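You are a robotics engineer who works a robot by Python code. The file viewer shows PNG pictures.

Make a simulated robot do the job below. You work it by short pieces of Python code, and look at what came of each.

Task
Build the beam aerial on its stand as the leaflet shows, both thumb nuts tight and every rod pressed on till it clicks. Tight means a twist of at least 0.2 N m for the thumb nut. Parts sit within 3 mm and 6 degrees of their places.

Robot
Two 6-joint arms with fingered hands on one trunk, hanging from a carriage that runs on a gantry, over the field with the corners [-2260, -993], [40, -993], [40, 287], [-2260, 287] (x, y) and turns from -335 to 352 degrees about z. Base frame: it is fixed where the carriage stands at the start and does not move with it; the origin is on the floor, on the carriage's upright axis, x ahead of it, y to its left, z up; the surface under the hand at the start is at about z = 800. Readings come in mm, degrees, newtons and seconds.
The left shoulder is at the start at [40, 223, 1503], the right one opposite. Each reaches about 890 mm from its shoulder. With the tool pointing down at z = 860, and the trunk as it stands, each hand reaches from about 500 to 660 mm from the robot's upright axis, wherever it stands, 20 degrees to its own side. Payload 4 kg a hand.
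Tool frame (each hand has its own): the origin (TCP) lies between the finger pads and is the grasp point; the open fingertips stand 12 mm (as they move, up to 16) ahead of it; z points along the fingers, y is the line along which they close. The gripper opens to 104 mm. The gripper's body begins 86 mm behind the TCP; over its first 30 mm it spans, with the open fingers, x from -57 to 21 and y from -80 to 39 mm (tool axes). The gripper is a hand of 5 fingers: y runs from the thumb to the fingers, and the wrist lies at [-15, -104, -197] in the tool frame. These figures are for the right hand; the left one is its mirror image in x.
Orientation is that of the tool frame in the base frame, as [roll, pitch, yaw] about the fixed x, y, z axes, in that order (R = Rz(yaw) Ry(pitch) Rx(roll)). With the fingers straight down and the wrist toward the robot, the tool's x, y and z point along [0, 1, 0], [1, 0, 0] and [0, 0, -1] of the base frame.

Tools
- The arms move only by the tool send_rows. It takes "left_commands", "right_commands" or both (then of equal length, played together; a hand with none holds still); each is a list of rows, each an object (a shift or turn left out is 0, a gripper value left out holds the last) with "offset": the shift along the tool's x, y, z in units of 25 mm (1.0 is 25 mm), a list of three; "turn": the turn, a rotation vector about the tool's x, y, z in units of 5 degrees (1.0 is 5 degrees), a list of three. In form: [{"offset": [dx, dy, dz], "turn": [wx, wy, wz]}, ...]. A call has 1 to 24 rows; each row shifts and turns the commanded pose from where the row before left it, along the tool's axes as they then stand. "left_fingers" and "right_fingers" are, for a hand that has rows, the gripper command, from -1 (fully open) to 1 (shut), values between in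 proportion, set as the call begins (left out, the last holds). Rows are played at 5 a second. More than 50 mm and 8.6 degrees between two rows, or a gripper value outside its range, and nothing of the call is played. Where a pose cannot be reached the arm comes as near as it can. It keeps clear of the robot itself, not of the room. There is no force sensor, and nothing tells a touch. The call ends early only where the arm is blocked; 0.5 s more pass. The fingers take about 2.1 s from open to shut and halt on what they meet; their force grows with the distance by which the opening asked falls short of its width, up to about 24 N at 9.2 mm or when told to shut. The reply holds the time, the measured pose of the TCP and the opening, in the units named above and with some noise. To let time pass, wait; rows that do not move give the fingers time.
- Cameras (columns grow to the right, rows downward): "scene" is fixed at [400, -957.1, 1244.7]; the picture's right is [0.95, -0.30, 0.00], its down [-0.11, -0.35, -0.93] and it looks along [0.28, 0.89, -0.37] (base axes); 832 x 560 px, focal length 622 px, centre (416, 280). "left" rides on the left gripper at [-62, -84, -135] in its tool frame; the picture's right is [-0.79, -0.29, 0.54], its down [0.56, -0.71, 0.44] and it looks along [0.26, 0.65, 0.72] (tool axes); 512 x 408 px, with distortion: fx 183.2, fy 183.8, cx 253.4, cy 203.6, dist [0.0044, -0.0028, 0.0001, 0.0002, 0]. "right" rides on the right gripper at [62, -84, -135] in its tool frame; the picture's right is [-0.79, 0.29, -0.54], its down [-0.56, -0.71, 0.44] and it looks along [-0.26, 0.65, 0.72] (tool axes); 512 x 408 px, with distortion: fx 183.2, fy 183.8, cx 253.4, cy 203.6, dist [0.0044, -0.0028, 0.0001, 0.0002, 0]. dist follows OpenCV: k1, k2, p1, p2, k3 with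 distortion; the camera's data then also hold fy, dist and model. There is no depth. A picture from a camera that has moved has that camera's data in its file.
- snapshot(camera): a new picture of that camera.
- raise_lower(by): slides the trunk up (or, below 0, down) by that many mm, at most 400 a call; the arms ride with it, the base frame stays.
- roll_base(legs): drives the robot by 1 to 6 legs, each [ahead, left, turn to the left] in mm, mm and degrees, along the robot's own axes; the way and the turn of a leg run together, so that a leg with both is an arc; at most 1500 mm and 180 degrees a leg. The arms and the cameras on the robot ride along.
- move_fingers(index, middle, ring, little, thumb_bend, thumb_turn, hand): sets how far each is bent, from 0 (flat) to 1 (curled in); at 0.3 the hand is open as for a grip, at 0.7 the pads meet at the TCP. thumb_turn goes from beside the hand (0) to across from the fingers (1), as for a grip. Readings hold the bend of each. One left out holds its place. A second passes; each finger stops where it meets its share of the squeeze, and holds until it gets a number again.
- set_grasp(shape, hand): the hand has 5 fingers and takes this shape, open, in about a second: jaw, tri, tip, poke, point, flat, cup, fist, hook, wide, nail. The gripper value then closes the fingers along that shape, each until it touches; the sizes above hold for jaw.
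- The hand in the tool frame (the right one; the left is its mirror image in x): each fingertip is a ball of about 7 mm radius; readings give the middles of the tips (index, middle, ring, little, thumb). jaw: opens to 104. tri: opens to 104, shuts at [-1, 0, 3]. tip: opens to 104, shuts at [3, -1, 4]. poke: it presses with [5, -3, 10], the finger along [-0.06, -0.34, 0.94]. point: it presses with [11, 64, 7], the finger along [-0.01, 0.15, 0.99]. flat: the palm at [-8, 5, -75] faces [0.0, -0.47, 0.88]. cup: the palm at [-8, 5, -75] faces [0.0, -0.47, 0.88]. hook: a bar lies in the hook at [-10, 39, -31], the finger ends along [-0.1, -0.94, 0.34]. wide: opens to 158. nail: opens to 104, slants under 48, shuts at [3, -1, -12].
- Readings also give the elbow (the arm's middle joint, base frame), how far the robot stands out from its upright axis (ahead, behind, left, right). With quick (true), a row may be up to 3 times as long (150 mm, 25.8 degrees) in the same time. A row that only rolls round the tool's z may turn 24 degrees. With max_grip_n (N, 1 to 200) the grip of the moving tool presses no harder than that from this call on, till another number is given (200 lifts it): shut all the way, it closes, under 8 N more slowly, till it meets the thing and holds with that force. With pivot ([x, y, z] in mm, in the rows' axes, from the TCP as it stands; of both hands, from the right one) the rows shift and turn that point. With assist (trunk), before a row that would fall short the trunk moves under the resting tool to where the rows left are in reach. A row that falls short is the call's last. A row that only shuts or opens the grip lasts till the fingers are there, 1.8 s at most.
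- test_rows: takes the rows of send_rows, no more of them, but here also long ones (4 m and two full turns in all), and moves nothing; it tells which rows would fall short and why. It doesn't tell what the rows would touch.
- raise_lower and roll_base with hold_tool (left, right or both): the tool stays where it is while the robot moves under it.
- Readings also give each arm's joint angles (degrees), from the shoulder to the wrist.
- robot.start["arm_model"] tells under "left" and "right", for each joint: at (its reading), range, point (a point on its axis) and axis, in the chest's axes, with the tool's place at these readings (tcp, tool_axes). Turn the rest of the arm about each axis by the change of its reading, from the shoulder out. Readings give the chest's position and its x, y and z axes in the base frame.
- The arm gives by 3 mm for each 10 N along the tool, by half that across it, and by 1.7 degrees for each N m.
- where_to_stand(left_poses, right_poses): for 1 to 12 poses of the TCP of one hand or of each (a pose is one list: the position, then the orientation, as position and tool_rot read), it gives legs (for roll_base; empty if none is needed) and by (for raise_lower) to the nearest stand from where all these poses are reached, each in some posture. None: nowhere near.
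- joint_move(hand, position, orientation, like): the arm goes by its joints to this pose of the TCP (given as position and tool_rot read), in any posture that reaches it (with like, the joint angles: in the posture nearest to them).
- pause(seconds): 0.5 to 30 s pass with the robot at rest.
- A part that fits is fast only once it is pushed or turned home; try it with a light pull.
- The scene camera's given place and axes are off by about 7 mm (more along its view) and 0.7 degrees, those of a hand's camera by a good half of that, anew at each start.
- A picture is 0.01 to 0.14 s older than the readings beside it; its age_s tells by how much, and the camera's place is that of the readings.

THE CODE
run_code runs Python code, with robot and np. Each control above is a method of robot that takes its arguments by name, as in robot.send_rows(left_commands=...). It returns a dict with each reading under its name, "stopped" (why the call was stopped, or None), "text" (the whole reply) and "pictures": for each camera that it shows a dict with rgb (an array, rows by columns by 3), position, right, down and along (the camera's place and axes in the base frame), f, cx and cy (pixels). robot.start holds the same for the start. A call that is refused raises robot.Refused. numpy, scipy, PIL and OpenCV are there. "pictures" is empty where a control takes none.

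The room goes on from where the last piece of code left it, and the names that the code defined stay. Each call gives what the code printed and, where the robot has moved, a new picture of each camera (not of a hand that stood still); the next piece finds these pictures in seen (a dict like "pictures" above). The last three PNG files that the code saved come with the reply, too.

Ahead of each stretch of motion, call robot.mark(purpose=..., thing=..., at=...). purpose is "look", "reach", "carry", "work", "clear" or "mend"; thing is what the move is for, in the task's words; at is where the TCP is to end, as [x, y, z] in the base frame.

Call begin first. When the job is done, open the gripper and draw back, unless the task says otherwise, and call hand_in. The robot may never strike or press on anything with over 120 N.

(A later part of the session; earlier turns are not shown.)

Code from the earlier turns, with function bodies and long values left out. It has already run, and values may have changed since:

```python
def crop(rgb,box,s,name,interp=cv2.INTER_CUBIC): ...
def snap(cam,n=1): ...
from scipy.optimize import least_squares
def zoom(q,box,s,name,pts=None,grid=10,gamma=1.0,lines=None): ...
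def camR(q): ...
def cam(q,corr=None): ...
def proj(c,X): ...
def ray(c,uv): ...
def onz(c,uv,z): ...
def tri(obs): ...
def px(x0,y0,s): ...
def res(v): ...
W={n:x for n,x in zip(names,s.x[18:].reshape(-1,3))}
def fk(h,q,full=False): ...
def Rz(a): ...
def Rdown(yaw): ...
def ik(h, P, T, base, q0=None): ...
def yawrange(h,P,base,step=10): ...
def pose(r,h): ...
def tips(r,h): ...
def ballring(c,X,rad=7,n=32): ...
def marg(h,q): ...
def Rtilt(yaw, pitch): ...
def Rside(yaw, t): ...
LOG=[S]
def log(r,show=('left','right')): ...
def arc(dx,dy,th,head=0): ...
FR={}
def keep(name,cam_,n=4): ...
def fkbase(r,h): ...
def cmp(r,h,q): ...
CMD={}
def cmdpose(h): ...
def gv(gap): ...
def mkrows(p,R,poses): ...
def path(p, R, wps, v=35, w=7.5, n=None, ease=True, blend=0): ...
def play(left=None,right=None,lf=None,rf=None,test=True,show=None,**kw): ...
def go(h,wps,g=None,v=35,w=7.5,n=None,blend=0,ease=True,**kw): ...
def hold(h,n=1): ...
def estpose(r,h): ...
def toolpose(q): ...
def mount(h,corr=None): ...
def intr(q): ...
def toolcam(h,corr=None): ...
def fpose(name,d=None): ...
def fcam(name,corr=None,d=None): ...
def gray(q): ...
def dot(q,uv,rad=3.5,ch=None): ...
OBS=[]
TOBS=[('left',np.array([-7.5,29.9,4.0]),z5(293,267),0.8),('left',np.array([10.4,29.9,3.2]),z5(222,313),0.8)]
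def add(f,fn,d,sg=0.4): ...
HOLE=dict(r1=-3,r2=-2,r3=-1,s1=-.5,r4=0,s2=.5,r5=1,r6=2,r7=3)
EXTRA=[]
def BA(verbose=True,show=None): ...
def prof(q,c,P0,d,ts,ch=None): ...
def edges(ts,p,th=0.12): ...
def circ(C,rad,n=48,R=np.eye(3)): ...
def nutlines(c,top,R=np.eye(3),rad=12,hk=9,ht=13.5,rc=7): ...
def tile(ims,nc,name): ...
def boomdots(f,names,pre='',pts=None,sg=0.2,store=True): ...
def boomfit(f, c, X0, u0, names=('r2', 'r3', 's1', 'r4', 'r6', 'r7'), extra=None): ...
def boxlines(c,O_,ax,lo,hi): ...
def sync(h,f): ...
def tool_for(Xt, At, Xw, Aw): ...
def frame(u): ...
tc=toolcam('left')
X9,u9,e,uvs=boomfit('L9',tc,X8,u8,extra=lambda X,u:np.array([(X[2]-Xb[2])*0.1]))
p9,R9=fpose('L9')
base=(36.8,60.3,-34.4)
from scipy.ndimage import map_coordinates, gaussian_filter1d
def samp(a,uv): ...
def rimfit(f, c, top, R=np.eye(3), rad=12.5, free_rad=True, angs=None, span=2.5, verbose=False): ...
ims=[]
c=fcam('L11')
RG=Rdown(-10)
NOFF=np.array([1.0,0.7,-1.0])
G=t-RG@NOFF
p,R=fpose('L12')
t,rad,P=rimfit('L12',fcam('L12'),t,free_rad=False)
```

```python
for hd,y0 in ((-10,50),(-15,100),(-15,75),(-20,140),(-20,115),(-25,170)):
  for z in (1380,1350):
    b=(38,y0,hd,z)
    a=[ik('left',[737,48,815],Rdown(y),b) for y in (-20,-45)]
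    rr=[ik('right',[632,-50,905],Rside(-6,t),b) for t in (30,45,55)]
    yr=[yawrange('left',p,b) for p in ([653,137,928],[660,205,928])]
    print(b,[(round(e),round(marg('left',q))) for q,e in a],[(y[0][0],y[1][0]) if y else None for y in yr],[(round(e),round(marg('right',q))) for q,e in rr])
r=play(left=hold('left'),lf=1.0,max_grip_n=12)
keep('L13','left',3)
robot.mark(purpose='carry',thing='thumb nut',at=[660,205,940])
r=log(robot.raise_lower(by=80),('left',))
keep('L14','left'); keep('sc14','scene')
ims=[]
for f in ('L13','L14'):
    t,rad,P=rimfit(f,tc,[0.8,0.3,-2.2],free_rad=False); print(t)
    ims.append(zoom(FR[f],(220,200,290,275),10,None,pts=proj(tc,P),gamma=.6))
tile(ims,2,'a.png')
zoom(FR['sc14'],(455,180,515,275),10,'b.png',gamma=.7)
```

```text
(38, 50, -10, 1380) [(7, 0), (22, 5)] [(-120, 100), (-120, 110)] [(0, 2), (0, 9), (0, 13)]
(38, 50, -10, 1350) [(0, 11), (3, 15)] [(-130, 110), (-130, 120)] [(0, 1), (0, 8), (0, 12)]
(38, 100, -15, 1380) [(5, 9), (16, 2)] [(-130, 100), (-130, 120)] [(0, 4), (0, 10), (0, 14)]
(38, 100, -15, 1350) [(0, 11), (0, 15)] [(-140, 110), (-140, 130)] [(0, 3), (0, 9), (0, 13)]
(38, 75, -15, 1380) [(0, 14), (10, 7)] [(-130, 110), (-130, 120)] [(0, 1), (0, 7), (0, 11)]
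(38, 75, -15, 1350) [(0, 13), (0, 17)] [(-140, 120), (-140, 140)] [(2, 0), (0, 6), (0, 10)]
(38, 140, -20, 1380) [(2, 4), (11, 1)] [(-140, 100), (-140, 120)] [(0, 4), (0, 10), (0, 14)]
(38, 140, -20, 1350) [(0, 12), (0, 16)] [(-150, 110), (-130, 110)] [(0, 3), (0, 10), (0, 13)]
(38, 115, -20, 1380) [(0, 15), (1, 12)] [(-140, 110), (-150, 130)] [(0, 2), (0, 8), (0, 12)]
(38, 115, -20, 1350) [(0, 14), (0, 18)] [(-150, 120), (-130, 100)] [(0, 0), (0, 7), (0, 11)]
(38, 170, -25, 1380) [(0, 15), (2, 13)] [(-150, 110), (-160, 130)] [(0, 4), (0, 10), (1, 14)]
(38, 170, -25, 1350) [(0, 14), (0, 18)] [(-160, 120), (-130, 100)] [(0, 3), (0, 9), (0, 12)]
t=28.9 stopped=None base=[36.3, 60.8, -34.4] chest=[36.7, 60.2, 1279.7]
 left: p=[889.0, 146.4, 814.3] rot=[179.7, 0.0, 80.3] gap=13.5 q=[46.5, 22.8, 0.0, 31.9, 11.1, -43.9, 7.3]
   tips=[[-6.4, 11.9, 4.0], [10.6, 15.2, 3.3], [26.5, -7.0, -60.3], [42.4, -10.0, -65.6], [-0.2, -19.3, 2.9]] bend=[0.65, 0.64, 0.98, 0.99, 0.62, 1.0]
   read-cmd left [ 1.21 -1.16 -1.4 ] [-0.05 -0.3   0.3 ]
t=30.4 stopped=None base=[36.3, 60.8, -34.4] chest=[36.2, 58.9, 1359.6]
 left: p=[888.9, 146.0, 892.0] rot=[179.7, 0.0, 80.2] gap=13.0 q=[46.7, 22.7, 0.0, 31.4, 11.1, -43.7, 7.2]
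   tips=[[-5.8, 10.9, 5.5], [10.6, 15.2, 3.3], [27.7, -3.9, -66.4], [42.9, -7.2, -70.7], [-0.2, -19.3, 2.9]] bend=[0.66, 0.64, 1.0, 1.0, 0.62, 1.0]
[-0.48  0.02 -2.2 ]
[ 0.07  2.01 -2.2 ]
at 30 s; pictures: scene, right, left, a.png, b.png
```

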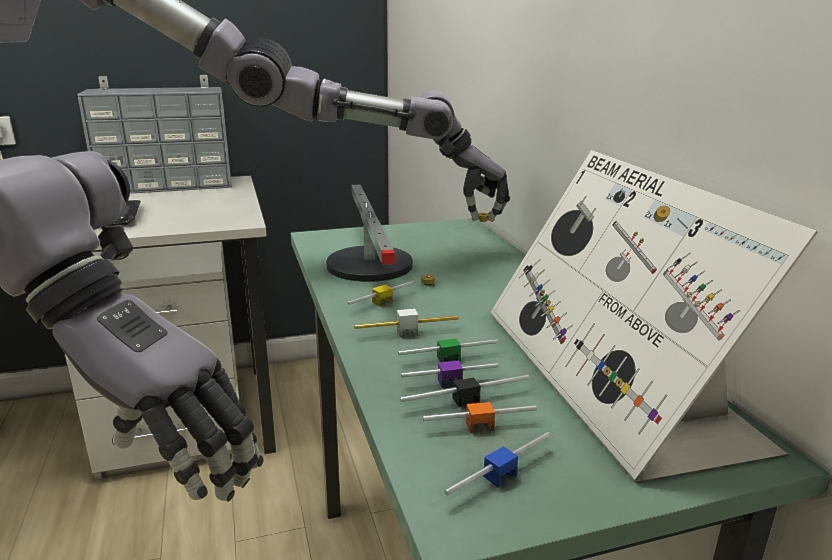

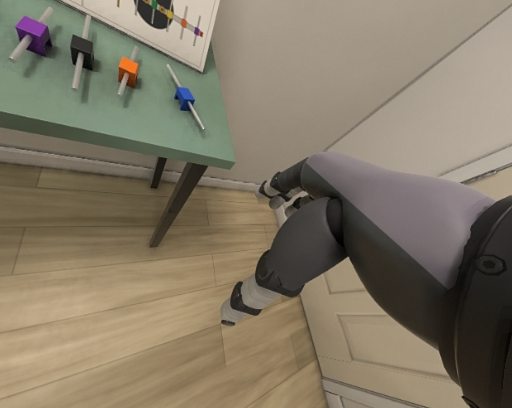

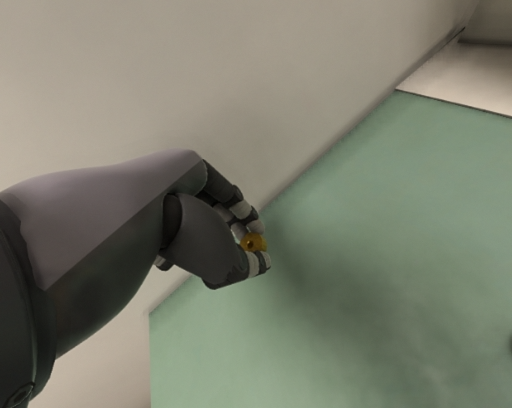

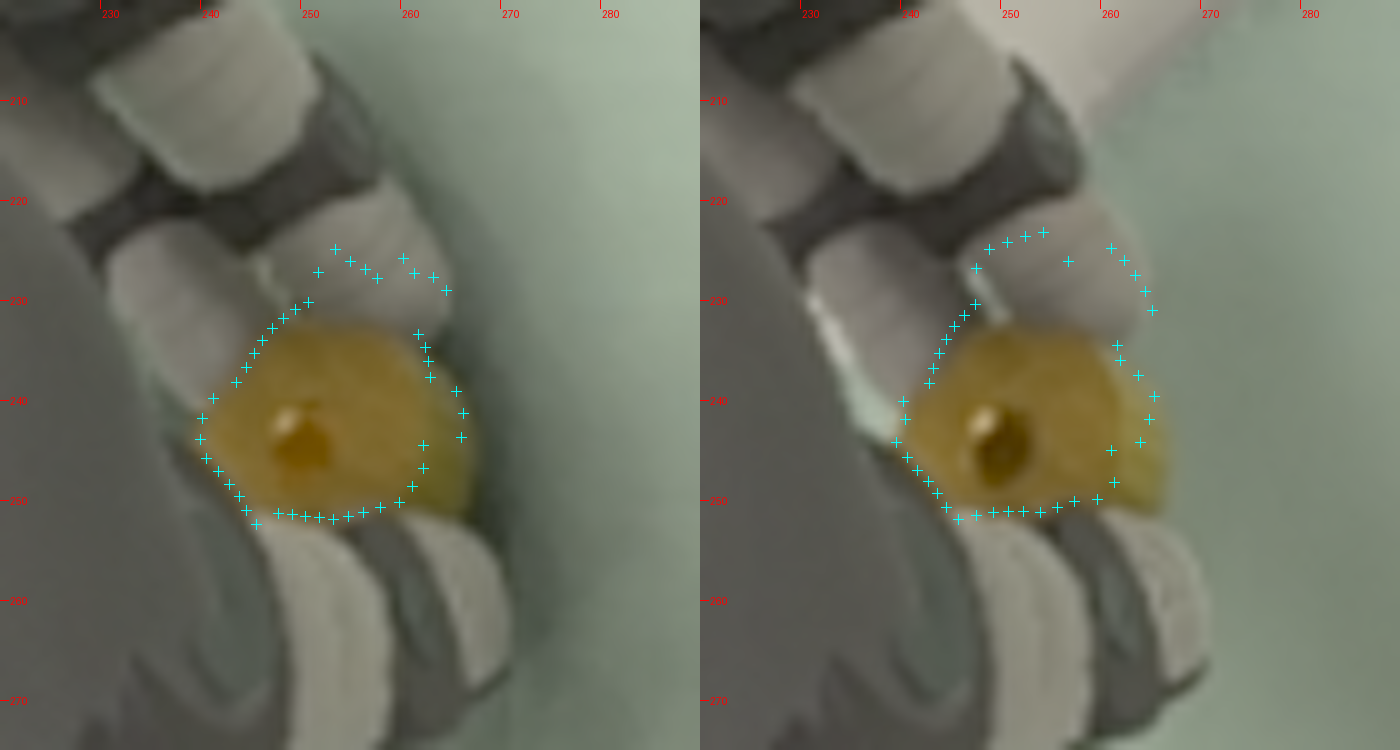

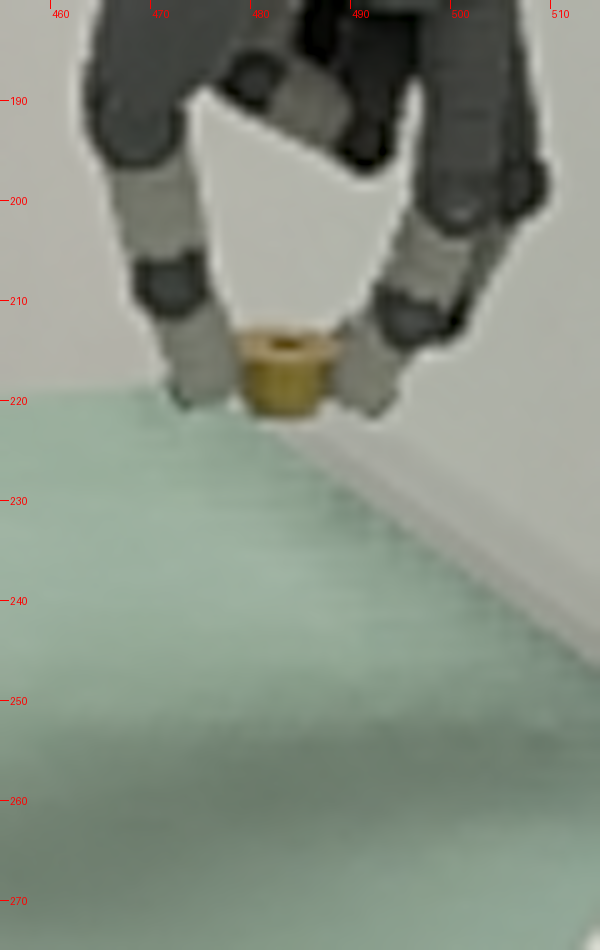

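```python
sync('left','L14'); p,R=CMD['left']
r=go('left',[(p+[-45,8,62],None),([700,200,965],Rdown(15))],v=28,blend=1)
keep('L15','left'); keep('sc15','scene')
def basepose(r):
    a=np.array(r['chest axes']); return np.array(r['chest position']),np.degrees(np.arctan2(a[0,1],a[0,0]))
bp,hd=basepose(r)
leg=arc(38-bp[0],115-bp[1],-20-hd,hd); print(leg)
r=log(robot.roll_base(legs=[leg],hold_tool='left'))
robot.mark(purpose='reach',thing='boom',at=[633,-45,905])
r=log(robot.set_grasp(shape='tri',hand='right'),('right',))
keep('L16','left'); keep('R16','right'); keep('sc16','scene')
```

```text
t=32.9 stopped=None base=[36.3, 60.8, -34.4] chest=[36.5, 58.9, 1359.6]
 left: p=[698.6, 200.7, 968.0] rot=[180.0, 0.0, 104.8] gap=13.0 q=[3.5, 30.2, 0.0, 106.5, 0.9, -86.4, 54.0]
   tips=[[-5.8, 10.9, 5.5], [10.6, 15.2, 3.3], [27.7, -3.9, -66.4], [42.9, -7.2, -70.7], [-0.3, -18.4, 3.0]] bend=[0.66, 0.64, 1.0, 1.0, 0.62, 1.0]
   read-cmd left [-1.4  0.7  3. ] [ 0.   0.  -0.2]
[-24.364741204649782, 50.71889943848621, 14.381340228618726]
t=35.8 stopped=None base=[38.4, 115.8, -19.8] chest=[37.5, 115.8, 1358.7]
 left: p=[699.0, 202.8, 967.3] rot=[179.8, 0.0, 105.2] gap=14.4 q=[24.1, -3.4, 0.0, 87.5, -23.9, -80.5, 32.9]
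   tips=[[-5.8, 10.9, 5.5], [10.2, 14.4, 4.6], [27.7, -3.9, -66.4], [42.9, -7.2, -70.7], [-0.3, -18.4, 3.0]] bend=[0.66, 0.65, 1.0, 1.0, 0.62, 1.0]
 right: p=[474.9, -343.5, 913.4] rot=[180.0, 0.0, 70.2] gap=103.8 q=[15.6, 2.1, 0.0, 93.7, 2.1, -72.2, 0.1]
   tips=[[11.1, 58.4, 2.2], [-10.2, 59.0, 4.0], [-30.8, 58.7, 0.2], [-54.8, 54.9, -18.1], [0.4, -59.8, 1.4]] bend=[0.3, 0.3, 0.3, 0.3, 0.3, 0.98]
t=36.7 stopped=None base=[38.4, 115.9, -19.8] chest=[37.5, 115.7, 1358.7]
 right: p=[474.9, -343.6, 913.5] rot=[180.0, 0.0, 70.2] gap=104.1 q=[15.6, 2.1, 0.0, 93.7, 2.0, -72.2, 0.2]
   tips=[[11.1, 58.4, 2.2], [-10.2, 59.0, 4.0], [-25.1, -7.5, -50.5], [-41.9, -10.1, -57.4], [0.4, -59.8, 1.4]] bend=[0.3, 0.3, 0.93, 0.93, 0.3, 0.98]
at 37 s; pictures: scene, right, left
```

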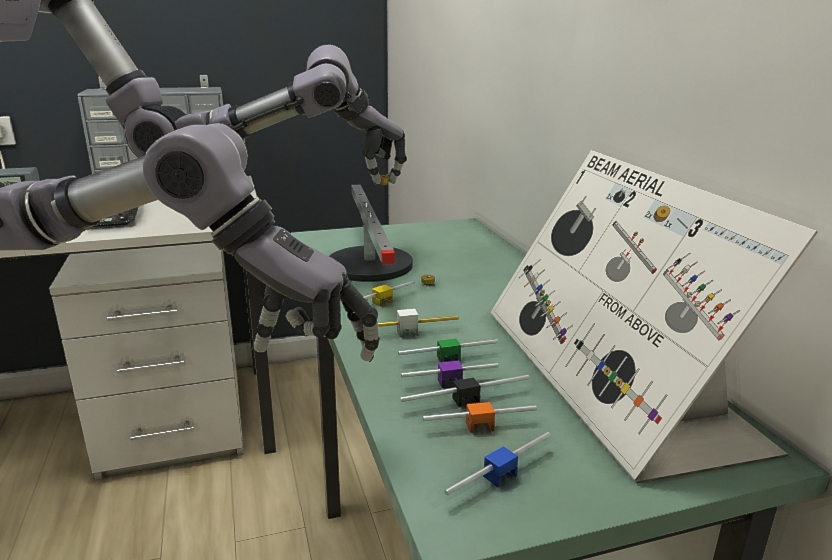

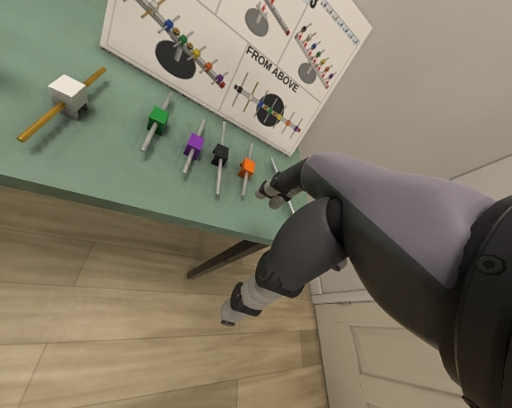

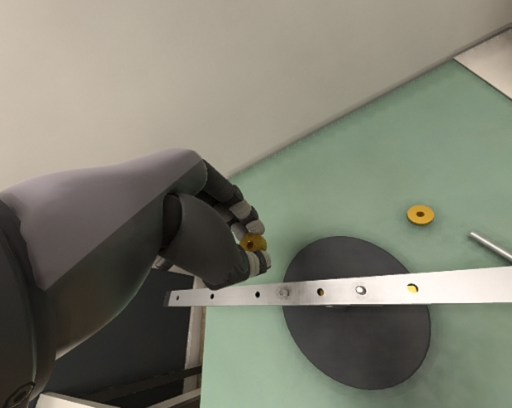

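```python
uB=R9@u9; uB[2]=0; uB/=np.linalg.norm(uB); cB=p9+R9@X9
for n in HOLE: W['B'+n]=cB+uB*68*HOLE[n]
ims=[]
for f in ('L15','L16'):
    c=fcam(f)
    ims.append(zoom(FR[f],(160,250,512,350),4,None,pts=[proj(c,W['B'+n]) for n in HOLE]+[proj(c,W[n]) for n in('stud1','stud2')],grid=20))
tile(ims,1,'a.png')
zoom(FR['R16'],(0,50,310,230),5,'b.png',pts=[proj(fcam('R16'),W[n]) for n in W if n[:3] in('whi','gre','pur','bla','ora','blu','lfB')],grid=20)
zoom(FR['sc10'],(340,175,410,275),11,'c.png',pts=[proj(fcam('sc10'),W['B'+n]) for n in HOLE])
```

```text
at 37 s; pictures: a.png, b.png, c.png
```

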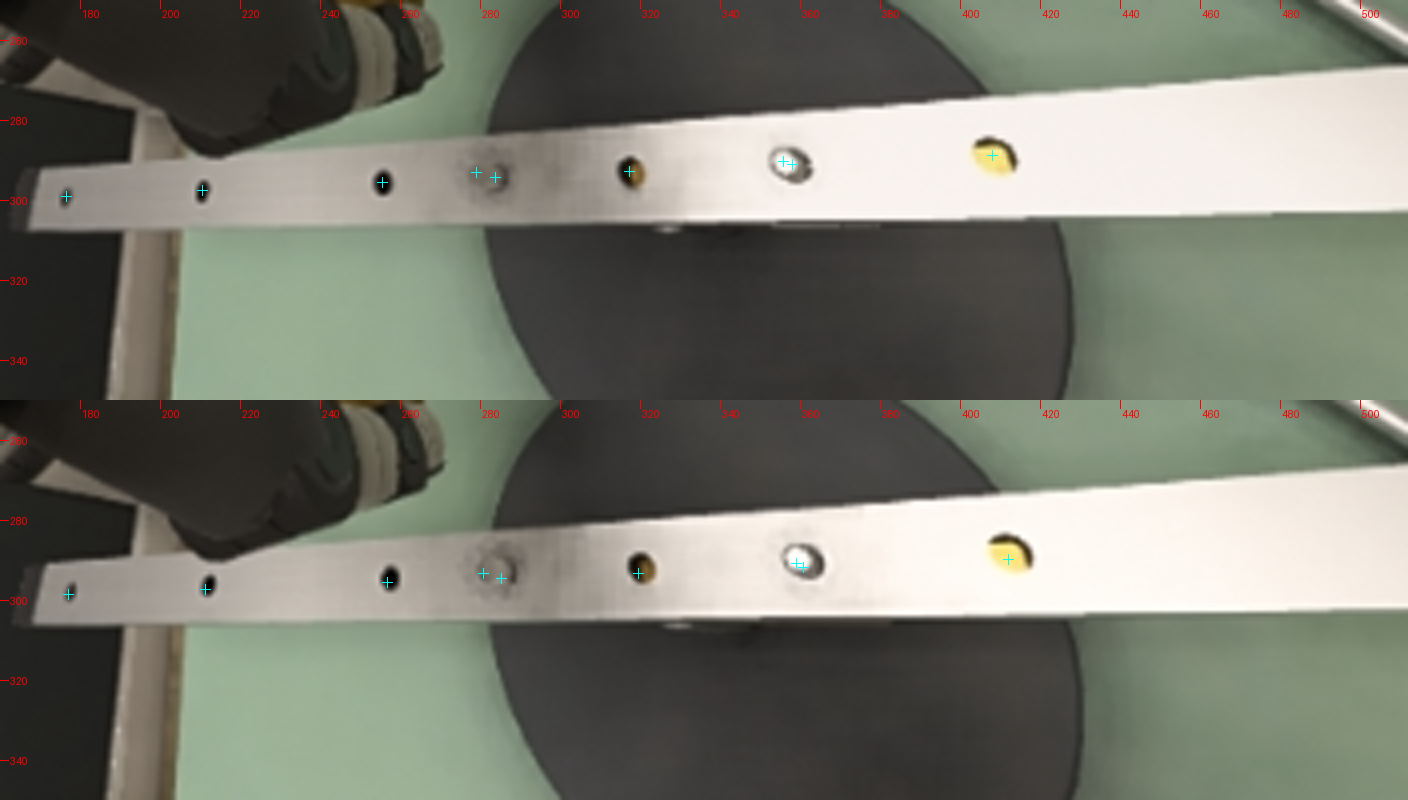

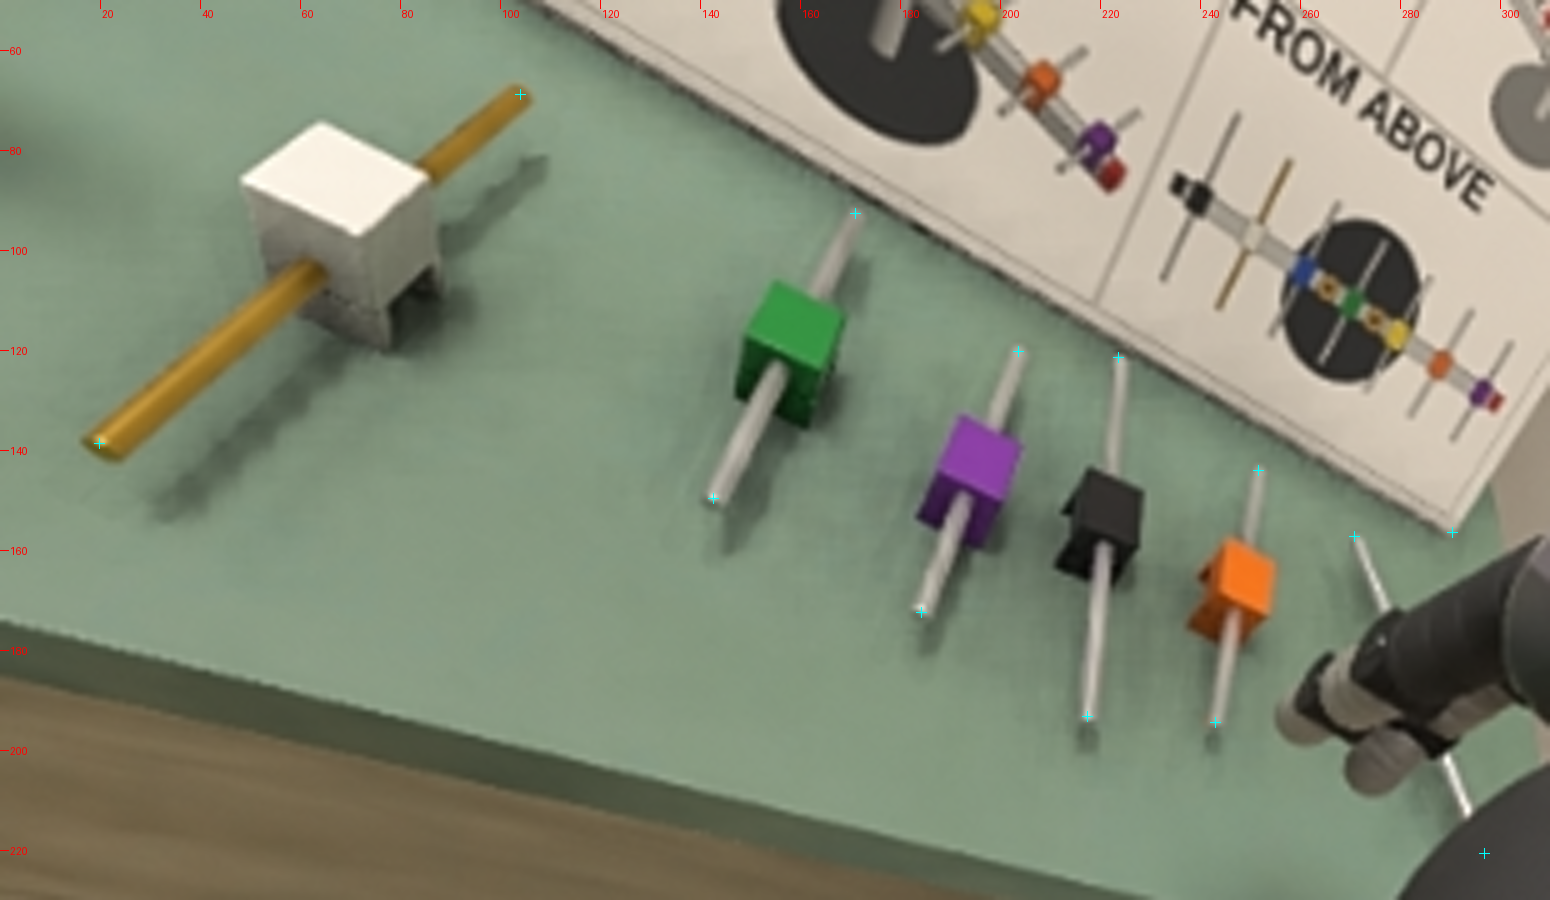

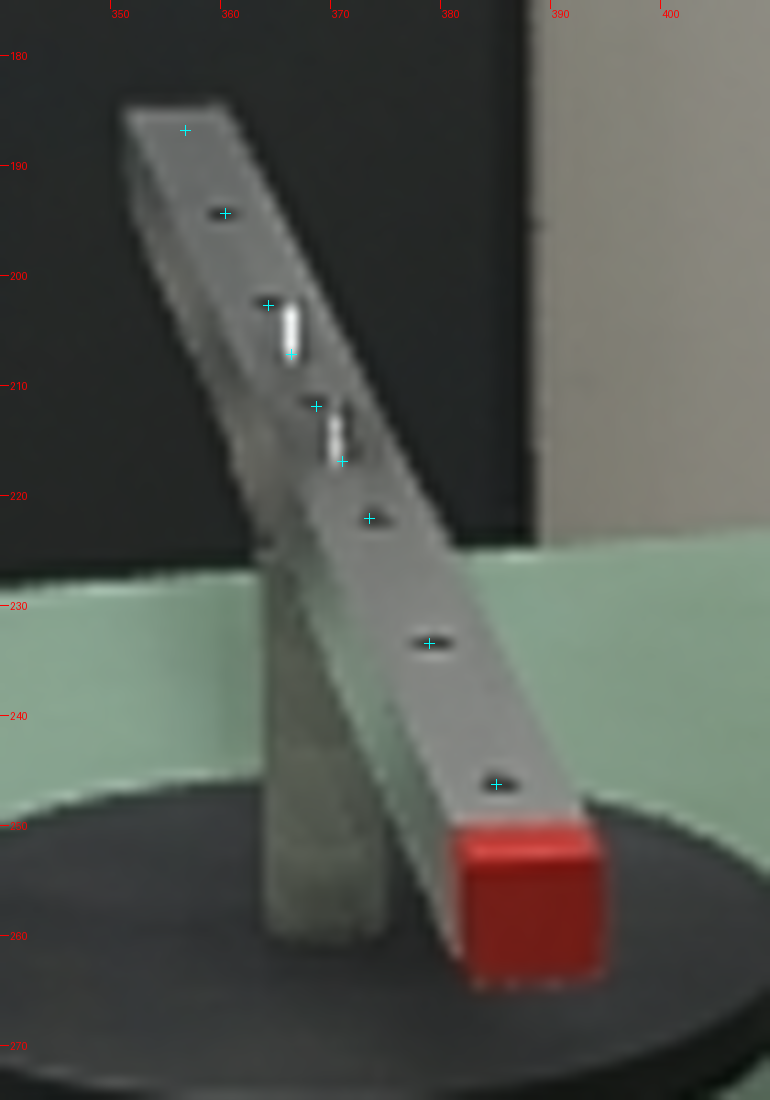

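```python
for f in ('L15','L16'): boomdots(f,['r5','r6','r7'],'B')
add('sc10',px(340,175,11),dict(Br1=(499,784),Br2=(432,643),Br3=(375,519),Br6=(225,213)),0.3)
add('R16',px(0,50,5),dict(whi0=(102,448),whi1=(522,93),gre0=(714,499),gre1=(856,214),pur0=(921,611),pur1=(1019,350),bla0=(1088,717),bla1=(1120,357),ora0=(1215,722),ora1=(1259,469),blu1=(1355,537),lfBR=(1453,531)),0.5)
for f in ('L15','L16'):
    t,rad,P=rimfit(f,fcam(f),W['nutA'],free_rad=False); OBS.append((f,'nutA',proj(fcam(f),t),0.2))
for f in ('L10','L11'):
    t,rad,P=rimfit(f,fcam(f),W['nutB'],free_rad=False); OBS.append((f,'nutB',proj(fcam(f),t),0.2))
a4=px(160,250,4)
OBS+= [('L15','Br4',a4(630,172),0.4),('L16','Br4',a4(641,168),0.4),('L15','Br3',a4(994,156),0.4),('L16','Br3',a4(1011,154),0.4)]
EXTRA[:]=[lambda I:(np.linalg.norm(I('r7')-I('r1'))-408)/0.2, lambda I:(np.linalg.norm(I('Br7')-I('Br1'))-408)/0.2, lambda I:(I('Br4')[2]-I('sb1')[2]-20)/0.2]
BA(show=['stud1','stud2','nutA','Br1','Br4','Br7'])
uB=W['Br7']-W['Br1']; uB/=np.linalg.norm(uB); yawB=-np.degrees(np.arctan2(uB[0],uB[1])); print(yawB)
bp,hd=basepose(LOG[-1]); base=(bp[0],bp[1],hd,bp[2])
for z in (950,925):
    print(yawrange('left',[660,205,z],base,5),yawrange('left',[653,137,z],base,5))
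tc=toolcam('left')
zoom(FR['L16'],(225,215,285,270),14,'a.png',gamma=.6)
```

```text
rms 0.4015246318538351
scene [-0.05  3.09  5.89 -0.69 -0.29 -0.75] [1.83 1.64 2.1  0.07 0.09 0.11]
left [ 0.43  0.19  0.85 -0.03 -0.16 -0.1 ] [0.56 0.6  1.47 0.09 0.07 0.07]
right [-1.59 -1.28 -3.25 -0.17  0.04  0.01] [1.23 1.02 1.23 0.12 0.11 0.09]
L0 [ 0.48  0.41  0.    0.01 -0.01 -0.01]
L1 [ 0.04  0.1   0.43 -0.    0.01 -0.  ]
L10 [ 0.09  0.1   0.04  0.   -0.   -0.  ]
L11 [ 0.11 -0.2   0.01 -0.   -0.   -0.  ]
L15 [ 0.58 -0.18 -0.07 -0.01 -0.03  0.  ]
L16 [-0.49  0.36  0.32  0.    0.01 -0.  ]
L2 [-0.33  0.68  0.01  0.04  0.02 -0.  ]
L3 [-0.04 -0.16 -0.11 -0.01  0.   -0.02]
L4 [-0.05 -0.39 -0.46 -0.01  0.01  0.01]
L6 [-0.58 -0.25 -0.23 -0.01 -0.02  0.02]
L7 [ 0.16 -0.39  0.12 -0.01 -0.01 -0.  ]
R0 [-0.07  0.04  0.08 -0.01 -0.01 -0.01]
R1 [ 0.16  0.12  0.15  0.01 -0.03  0.01]
R16 [-0.06  0.08 -0.02  0.01  0.02 -0.  ]
R3 [-0.02 -0.18 -0.18 -0.02  0.03 -0.01]
stud1 [652.7  137.26 922.19] [0.93 0.69 1.28]
stud2 [659.93 204.83 922.16] [0.95 0.7  1.28]
nutA [737.29  48.58 816.74] [0.93 0.68 1.38]
Br1 [636.7  -32.65 912.09] [0.91 0.75 1.26]
Br4 [656.75 170.36 912.09] [0.9  0.74 1.26]
Br7 [676.75 373.37 912.1 ] [1.02 0.75 1.26]
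tip left [-0.09  0.29]
tip left [0.16 0.13]
-5.632851736274403
[(-125, [43, 13, 0, 62, 48, -115, -98]), (100, [40, -8, 0, 54, -39, -114, 116])] [(-130, [46, 5, 0, 57, 41, -114, -101]), (105, [47, -14, 0, 41, -37, -114, 130])]
[(-140, [50, 10, 0, 44, 38, -115, -119]), (115, [46, -7, 0, 41, -30, -115, 135])] [(-150, [58, 2, 0, 28, 30, -110, -128]), (120, [56, -12, 0, 21, -25, -111, 150])]
at 37 s; pictures: a.png
```

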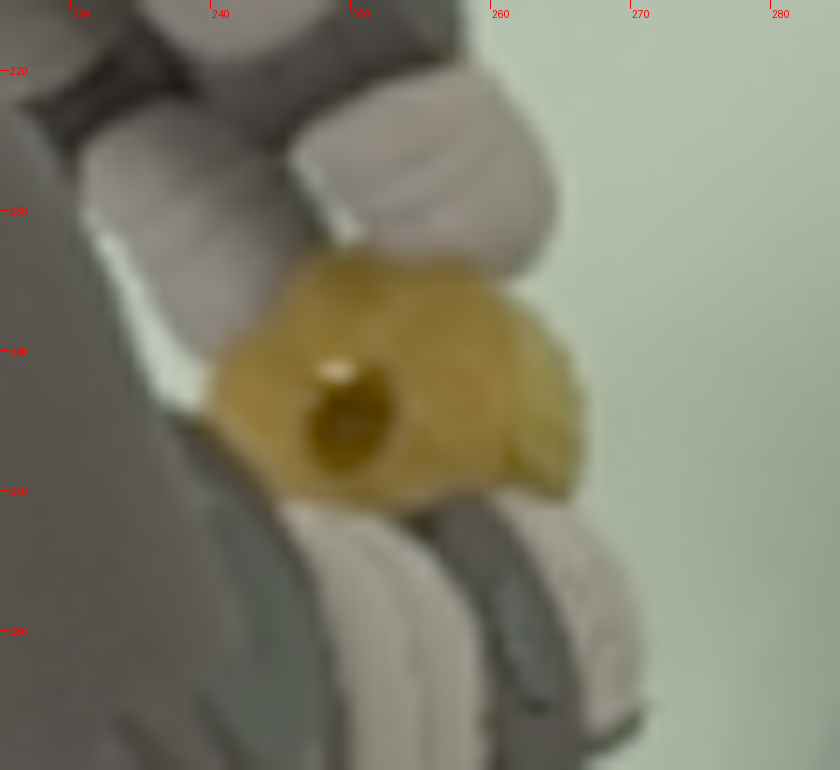

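```python
NT=onz(tc,(250.0,244.5),-2.2); print(NT)
sync('left','L16'); sync('right','R16')
RL=Rdown(88); PL=W['stud2']+[0,0,14.5+12]-RL@NT
RR=Rside(yawB,42); HP=W['Br4']-uB*213+[0,0,-10]; PR=HP-RR@np.array([-1.5,-0.5,3.7])
pl=path(*CMD['left'],[(PL,RL)],n=15)
pr=path(*CMD['right'],[(PR-RR[:,2]*70+[-25,-25,0],RR),(PR-RR[:,2]*35,RR)],v=30,n=15,blend=1)
print(PL,PR,[round(np.linalg.norm(pr[i+1][0]-pr[i][0])) for i in range(len(pr)-1)])
robot.mark(purpose='reach',thing='boom',at=PR.tolist())
r=play(left=pl,right=pr,rf=gv(42))
keep('L17','left'); keep('R17','right'); keep('sc17','scene')
c=fcam('R17')
zoom(FR['R17'],(60,140,330,340),5,'a.png',pts=[proj(c,W['B'+n]) for n in HOLE]+[proj(c,W[n]) for n in('stud1','stud2')],grid=20)
c=fcam('L17')
zoom(FR['L17'],(170,130,400,400),5,'b.png',pts=[proj(c,W['B'+n]) for n in HOLE]+[proj(c,W[n]) for n in('stud1','stud2')],grid=20,gamma=.7)
```

```text
[ 3.92 -2.27 -2.2 ]
[663.93 206.96 946.46] [636.21 -43.01 905.84] [24, 24, 24, 24, 24, 24, 24, 24, 24, 24, 24, 24, 18, 7]
t=40.2 stopped=None base=[38.3, 115.8, -19.8] chest=[37.5, 115.8, 1358.7]
 left: p=[663.1, 206.3, 945.1] rot=[-179.8, -0.1, 177.9] gap=14.3 q=[36.7, -8.7, 0.0, 59.1, -42.6, -108.2, 104.5]
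   tips=[[-5.8, 10.9, 5.5], [10.2, 14.4, 4.6], [27.7, -3.9, -66.4], [42.9, -7.2, -70.7], [0.1, -19.2, 2.8]] bend=[0.66, 0.65, 1.0, 1.0, 0.62, 1.0]
 right: p=[634.0, -67.8, 932.1] rot=[-179.7, -41.9, 84.2] gap=42.5 q=[31.3, -15.7, 0.0, 66.7, 29.0, -64.9, -0.1]
   tips=[[7.9, 27.6, 4.0], [-10.1, 27.6, 4.6], [-26.2, -6.9, -55.0], [-42.0, -9.4, -61.3], [-0.1, -29.0, 2.1]] bend=[0.54, 0.54, 0.95, 0.96, 0.53, 1.0]
   read-cmd left [-0.83 -0.66 -1.36] [-0.2   0.11 -0.1 ]
   read-cmd right [ 0.09 -1.48  0.25] [-0.08  0.23  0.03]
at 40 s; pictures: scene, right, left, a.png, b.png
```

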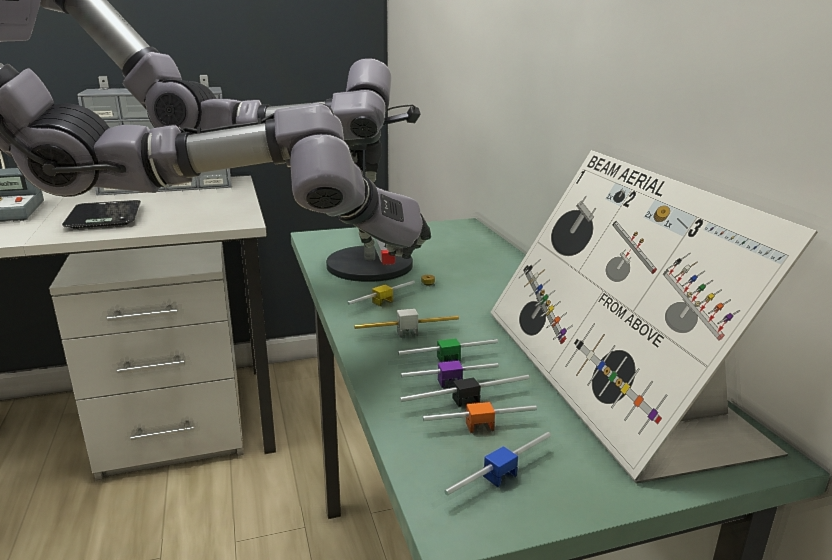

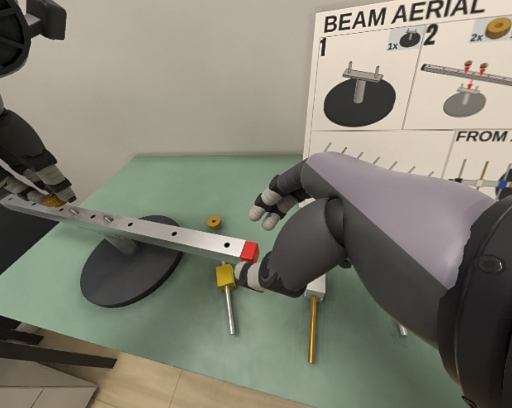

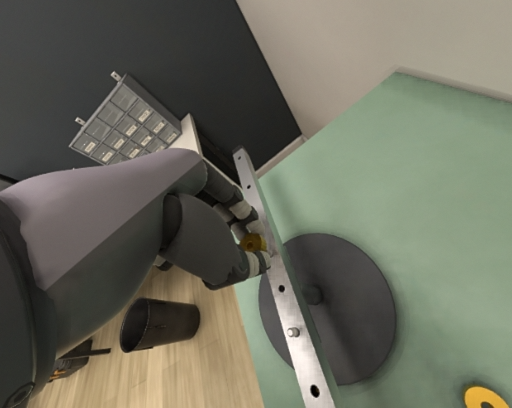

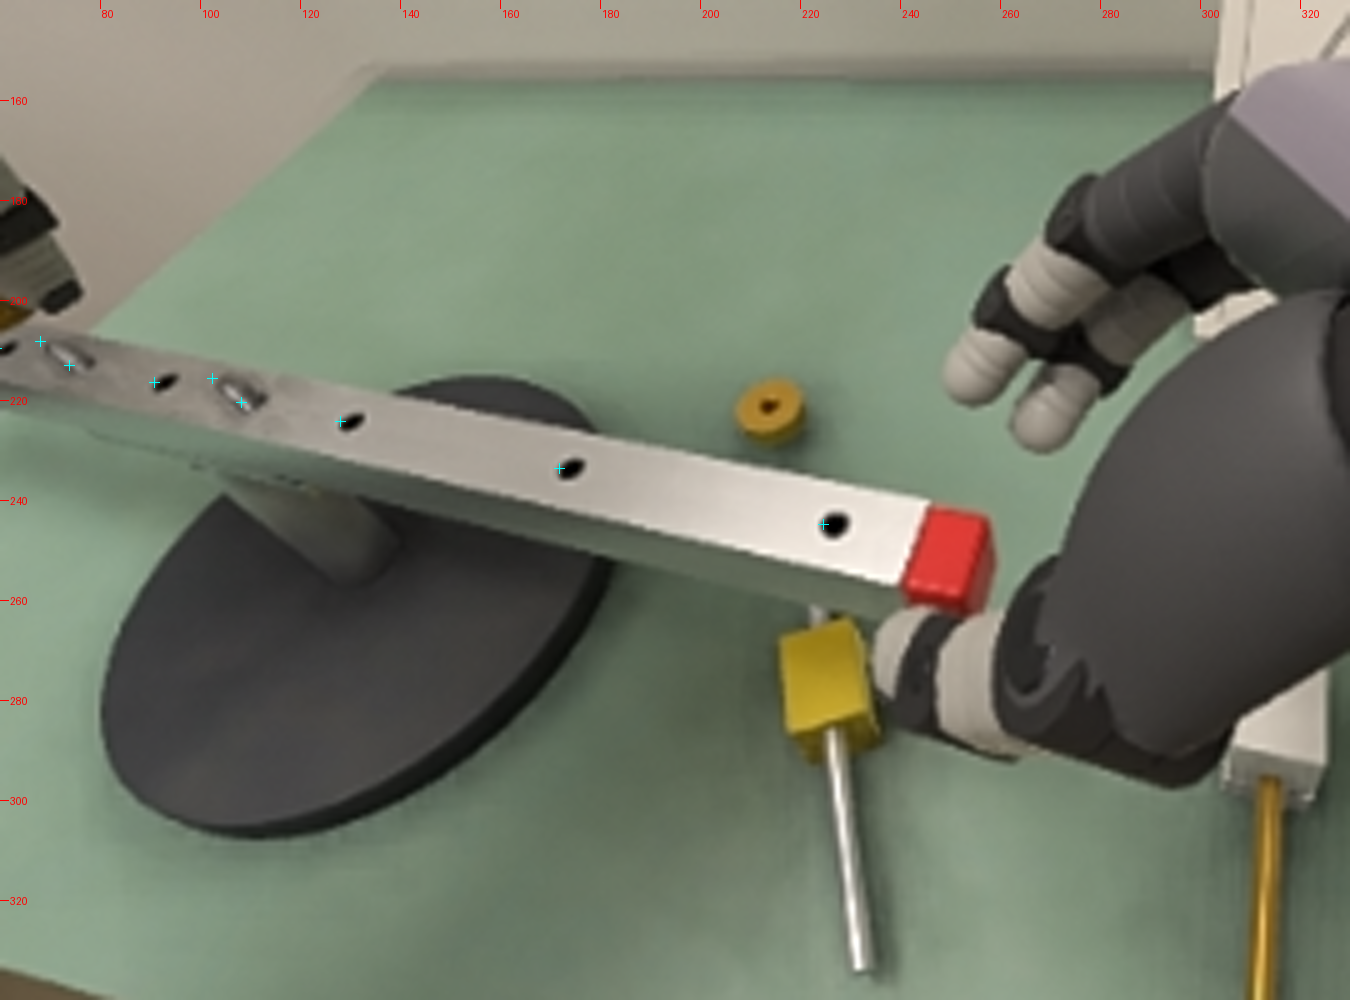

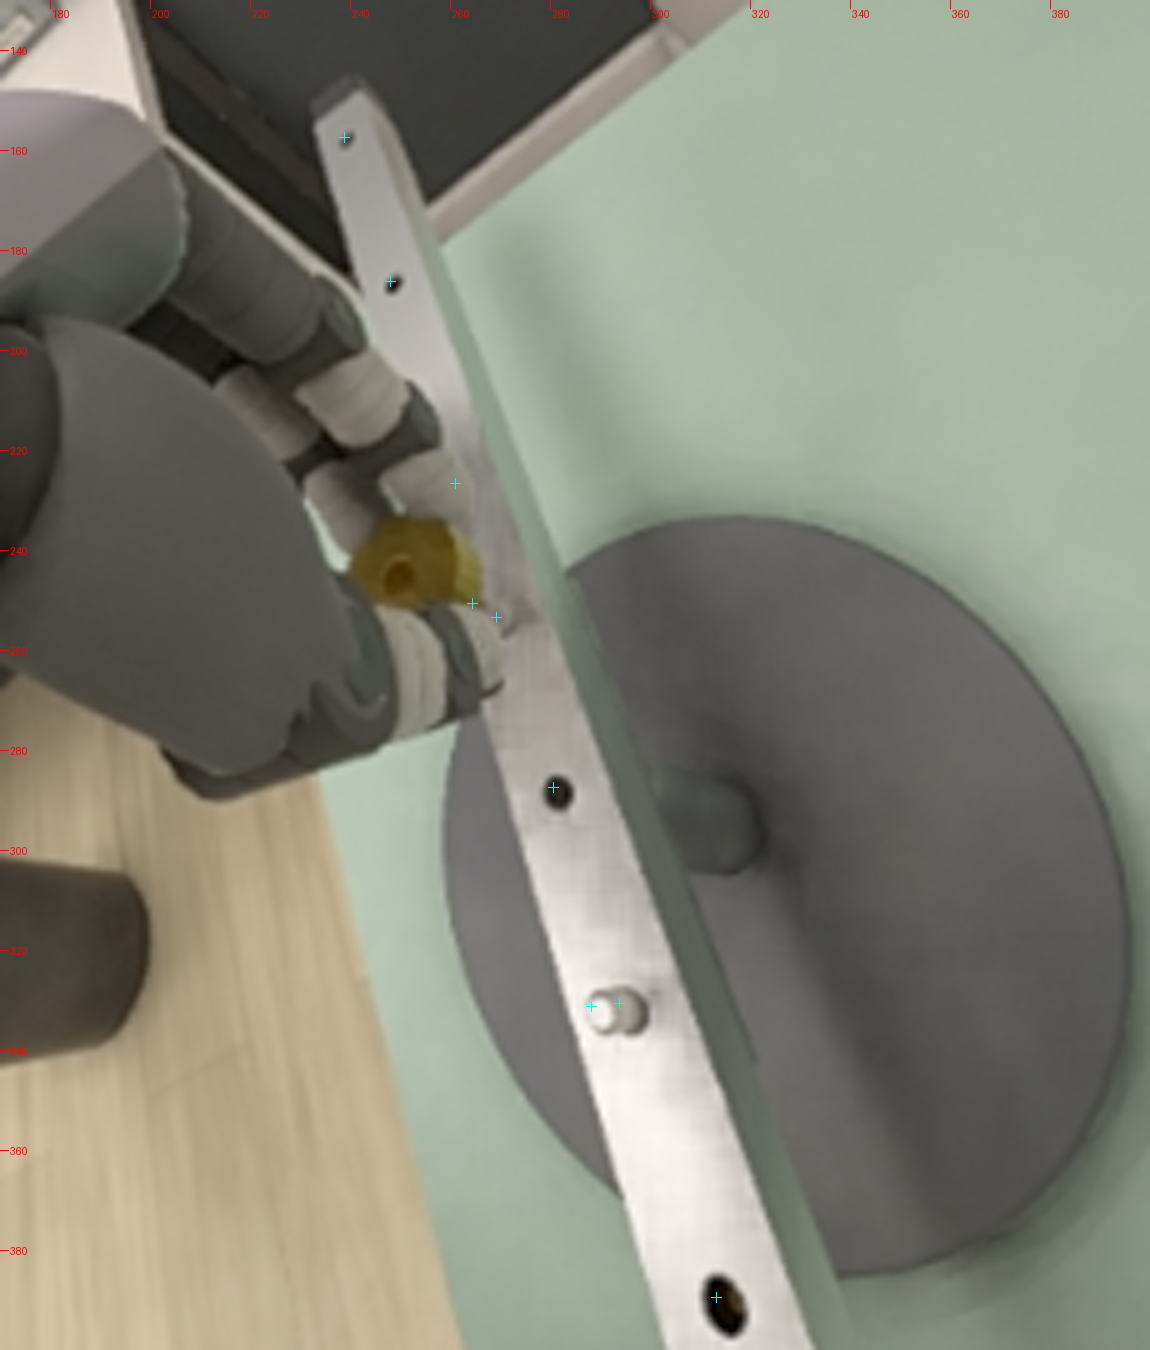

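```python
b5=px(170,130,5); a5=px(60,140,5)
for n,p,rd in (('r7',(346,139),3),('r6',(393,284),3.5),('r4',(558,792),5),('r3',(725,1305),8)): OBS.append(('L17','B'+n,dot(FR['L17'],b5(*p),rd),0.25 if n!='r3' else 0.4))
OBS.append(('L17','stud1',b5(601,1012),0.35))
for n,p,rd in (('r1',(834,524),4.5),('r2',(571,468),4),('r3',(351,422),3.7),('r4',(165,382),3.3)): OBS.append(('R17','B'+n,dot(FR['R17'],a5(*p),rd),0.2))
t,rad,P=rimfit('R17',fcam('R17'),onz(fcam('R17'),a5(769,405),W['nutA'][2]),free_rad=False); OBS.append(('R17','nutA',proj(fcam('R17'),t),0.25))
add('R17',a5,dict(yel0=(863,966)),0.5)
TOBS+=[('right',np.array([7.9,27.6,4.0]),a5(975,374),0.8),('right',np.array([-10.1,27.6,4.6]),a5(1042,419),0.8)]
BA(show=['stud1','stud2','nutA','Br1','Br4','Br7'])
uB=W['Br7']-W['Br1']; uB/=np.linalg.norm(uB); yawB=-np.degrees(np.arctan2(uB[0],uB[1])); print(yawB)
tc=toolcam('left'); tcr=toolcam('right')
print(fpose('L17')[0]-CMD['left'][0],fpose('R17')[0]-CMD['right'][0])
sync('right','R17')
RR=Rside(yawB,42); HP=W['Br4']-uB*209+[0,0,-10]; PR=HP-RR@np.array([-1.5,-0.7,3.7])
robot.mark(purpose='reach',thing='boom',at=PR.tolist())
r=go('right',[(PR,RR)],v=12,g=gv(34))
keep('R18','right')
r=play(right=hold('right'),rf=1.0,max_grip_n=15)
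keep('R19','right'); keep('L19','left')
for f in ('R18','R19'):
    p,R=fpose(f); X,u_,e,uvs=boomfit(f,tcr,R.T@(W['Br4']-p),R.T@uB,names=('r2','r3','r4')); print(f,p+R@X-W['Br4'],(R@u_-uB)*57.3)
for n,p,rd in (('r7',(346,139),3),('r6',(393,284),3.5),('r4',(558,792),5),('r3',(725,1305),8)): print(n,dot(FR['L19'],b5(*p),rd)-dot(FR['L17'],b5(*p),rd))
zoom(FR['R19'],(30,150,300,300),5,'a.png',grid=20,gamma=.7)
```

```text
rms 0.4200088806339247
scene [-1.18  4.56  6.41 -0.7  -0.2  -0.74] [1.52 1.54 1.88 0.07 0.07 0.1 ]
left [ 1.09  0.37  2.46  0.01 -0.12 -0.05] [0.5  0.45 0.71 0.08 0.07 0.06]
right [-2.97 -0.49 -2.28 -0.21  0.08  0.08] [0.57 0.58 0.84 0.1  0.1  0.07]
L0 [ 0.46  0.51 -0.08  0.02 -0.   -0.  ]
L1 [0.02 0.19 0.33 0.01 0.02 0.  ]
L10 [ 0.15  0.05  0.06  0.   -0.01 -0.  ]
L11 [ 0.12 -0.3  -0.01 -0.   -0.   -0.  ]
L15 [ 0.41 -0.39 -0.2  -0.02 -0.03  0.01]
L16 [-0.65  0.15  0.19 -0.    0.01  0.01]
L17 [ 0.15  0.25  0.46  0.01 -0.   -0.02]
L2 [-0.36  0.57 -0.07  0.04  0.02 -0.  ]
L3 [-0.09 -0.28 -0.22 -0.01  0.01 -0.02]
L4 [-0.09 -0.51 -0.57 -0.    0.01  0.01]
L6 [-0.55 -0.18 -0.33 -0.01 -0.01  0.02]
L7 [ 0.16 -0.25  0.1  -0.01 -0.01 -0.  ]
R0 [ 0.19 -0.12  0.07 -0.02 -0.04 -0.02]
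R1 [ 0.12  0.11  0.12  0.01 -0.03  0.01]
R16 [ 0.05 -0.03  0.02  0.01  0.01 -0.01]
R17 [-0.16  0.55  0.4   0.02  0.    0.02]
R3 [-0.06 -0.2  -0.2  -0.02  0.04 -0.01]
stud1 [653.54 137.22 920.26] [0.41 0.37 0.84]
stud2 [660.83 204.8  920.26] [0.45 0.39 0.84]
nutA [737.93  48.26 814.7 ] [0.45 0.39 0.91]
Br1 [637.02 -32.72 910.31] [0.45 0.37 0.79]
Br4 [657.35 170.26 910.32] [0.38 0.37 0.79]
Br7 [677.58 373.23 910.31] [0.5  0.39 0.8 ]
tip left [-0.86  0.33]
tip left [-0.71  0.26]
tip right [0.34 0.19]
tip right [0.04 0.66]
-5.706074218008487
[-0.43 -0.24 -0.44] [-0.61 -1.15 -0.49]
NOT PLAYED: right hand would fall short: row 2, 3, 4, 5 (row 2: the arm would meet the robot's body; short by 8.0 mm and 0.0 degrees; another posture of the arm reaches the last pose; with assist the robot looks for a place from which the rows are in reach)
right fingertips at the last pose, as now bent (base frame): [[666.0, -32.0, 907.0], [665.0, -45.0, 895.0], [625.0, -92.0, 928.0], [620.0, -109.0, 922.0], [609.0, -32.0, 902.0]]
t=42.5 stopped=None base=[38.4, 115.8, -19.8] chest=[37.5, 115.7, 1358.7]
 right: p=[633.9, -68.0, 932.1] rot=[-179.7, -41.9, 84.2] gap=0.0 q=[31.2, -15.7, 0.0, 66.8, 29.0, -64.9, 0.0]
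   tips=[[5.4, 3.3, 4.0], [-9.6, 3.5, 3.2], [-26.2, -6.9, -55.0], [-42.0, -9.4, -61.3], [0.8, -7.1, 3.2]] bend=[0.7, 0.71, 0.95, 0.96, 0.7, 1.0]
   read-cmd right [ 0.59 -0.53  0.74] [ 0.01  0.11 -0.08]
R18 [ 0.82  0.67 -1.14] [-0.1   0.01  0.35]
R19 [ 0.09 -0.8  -0.19] [ 0.11 -0.01 -0.01]
r7 [-0.23 -0.13]
r6 [-0.21 -0.14]
r4 [-0.1  -0.36]
r3 [ 0.07 -0.38]
at 43 s; pictures: scene, right, a.png
```

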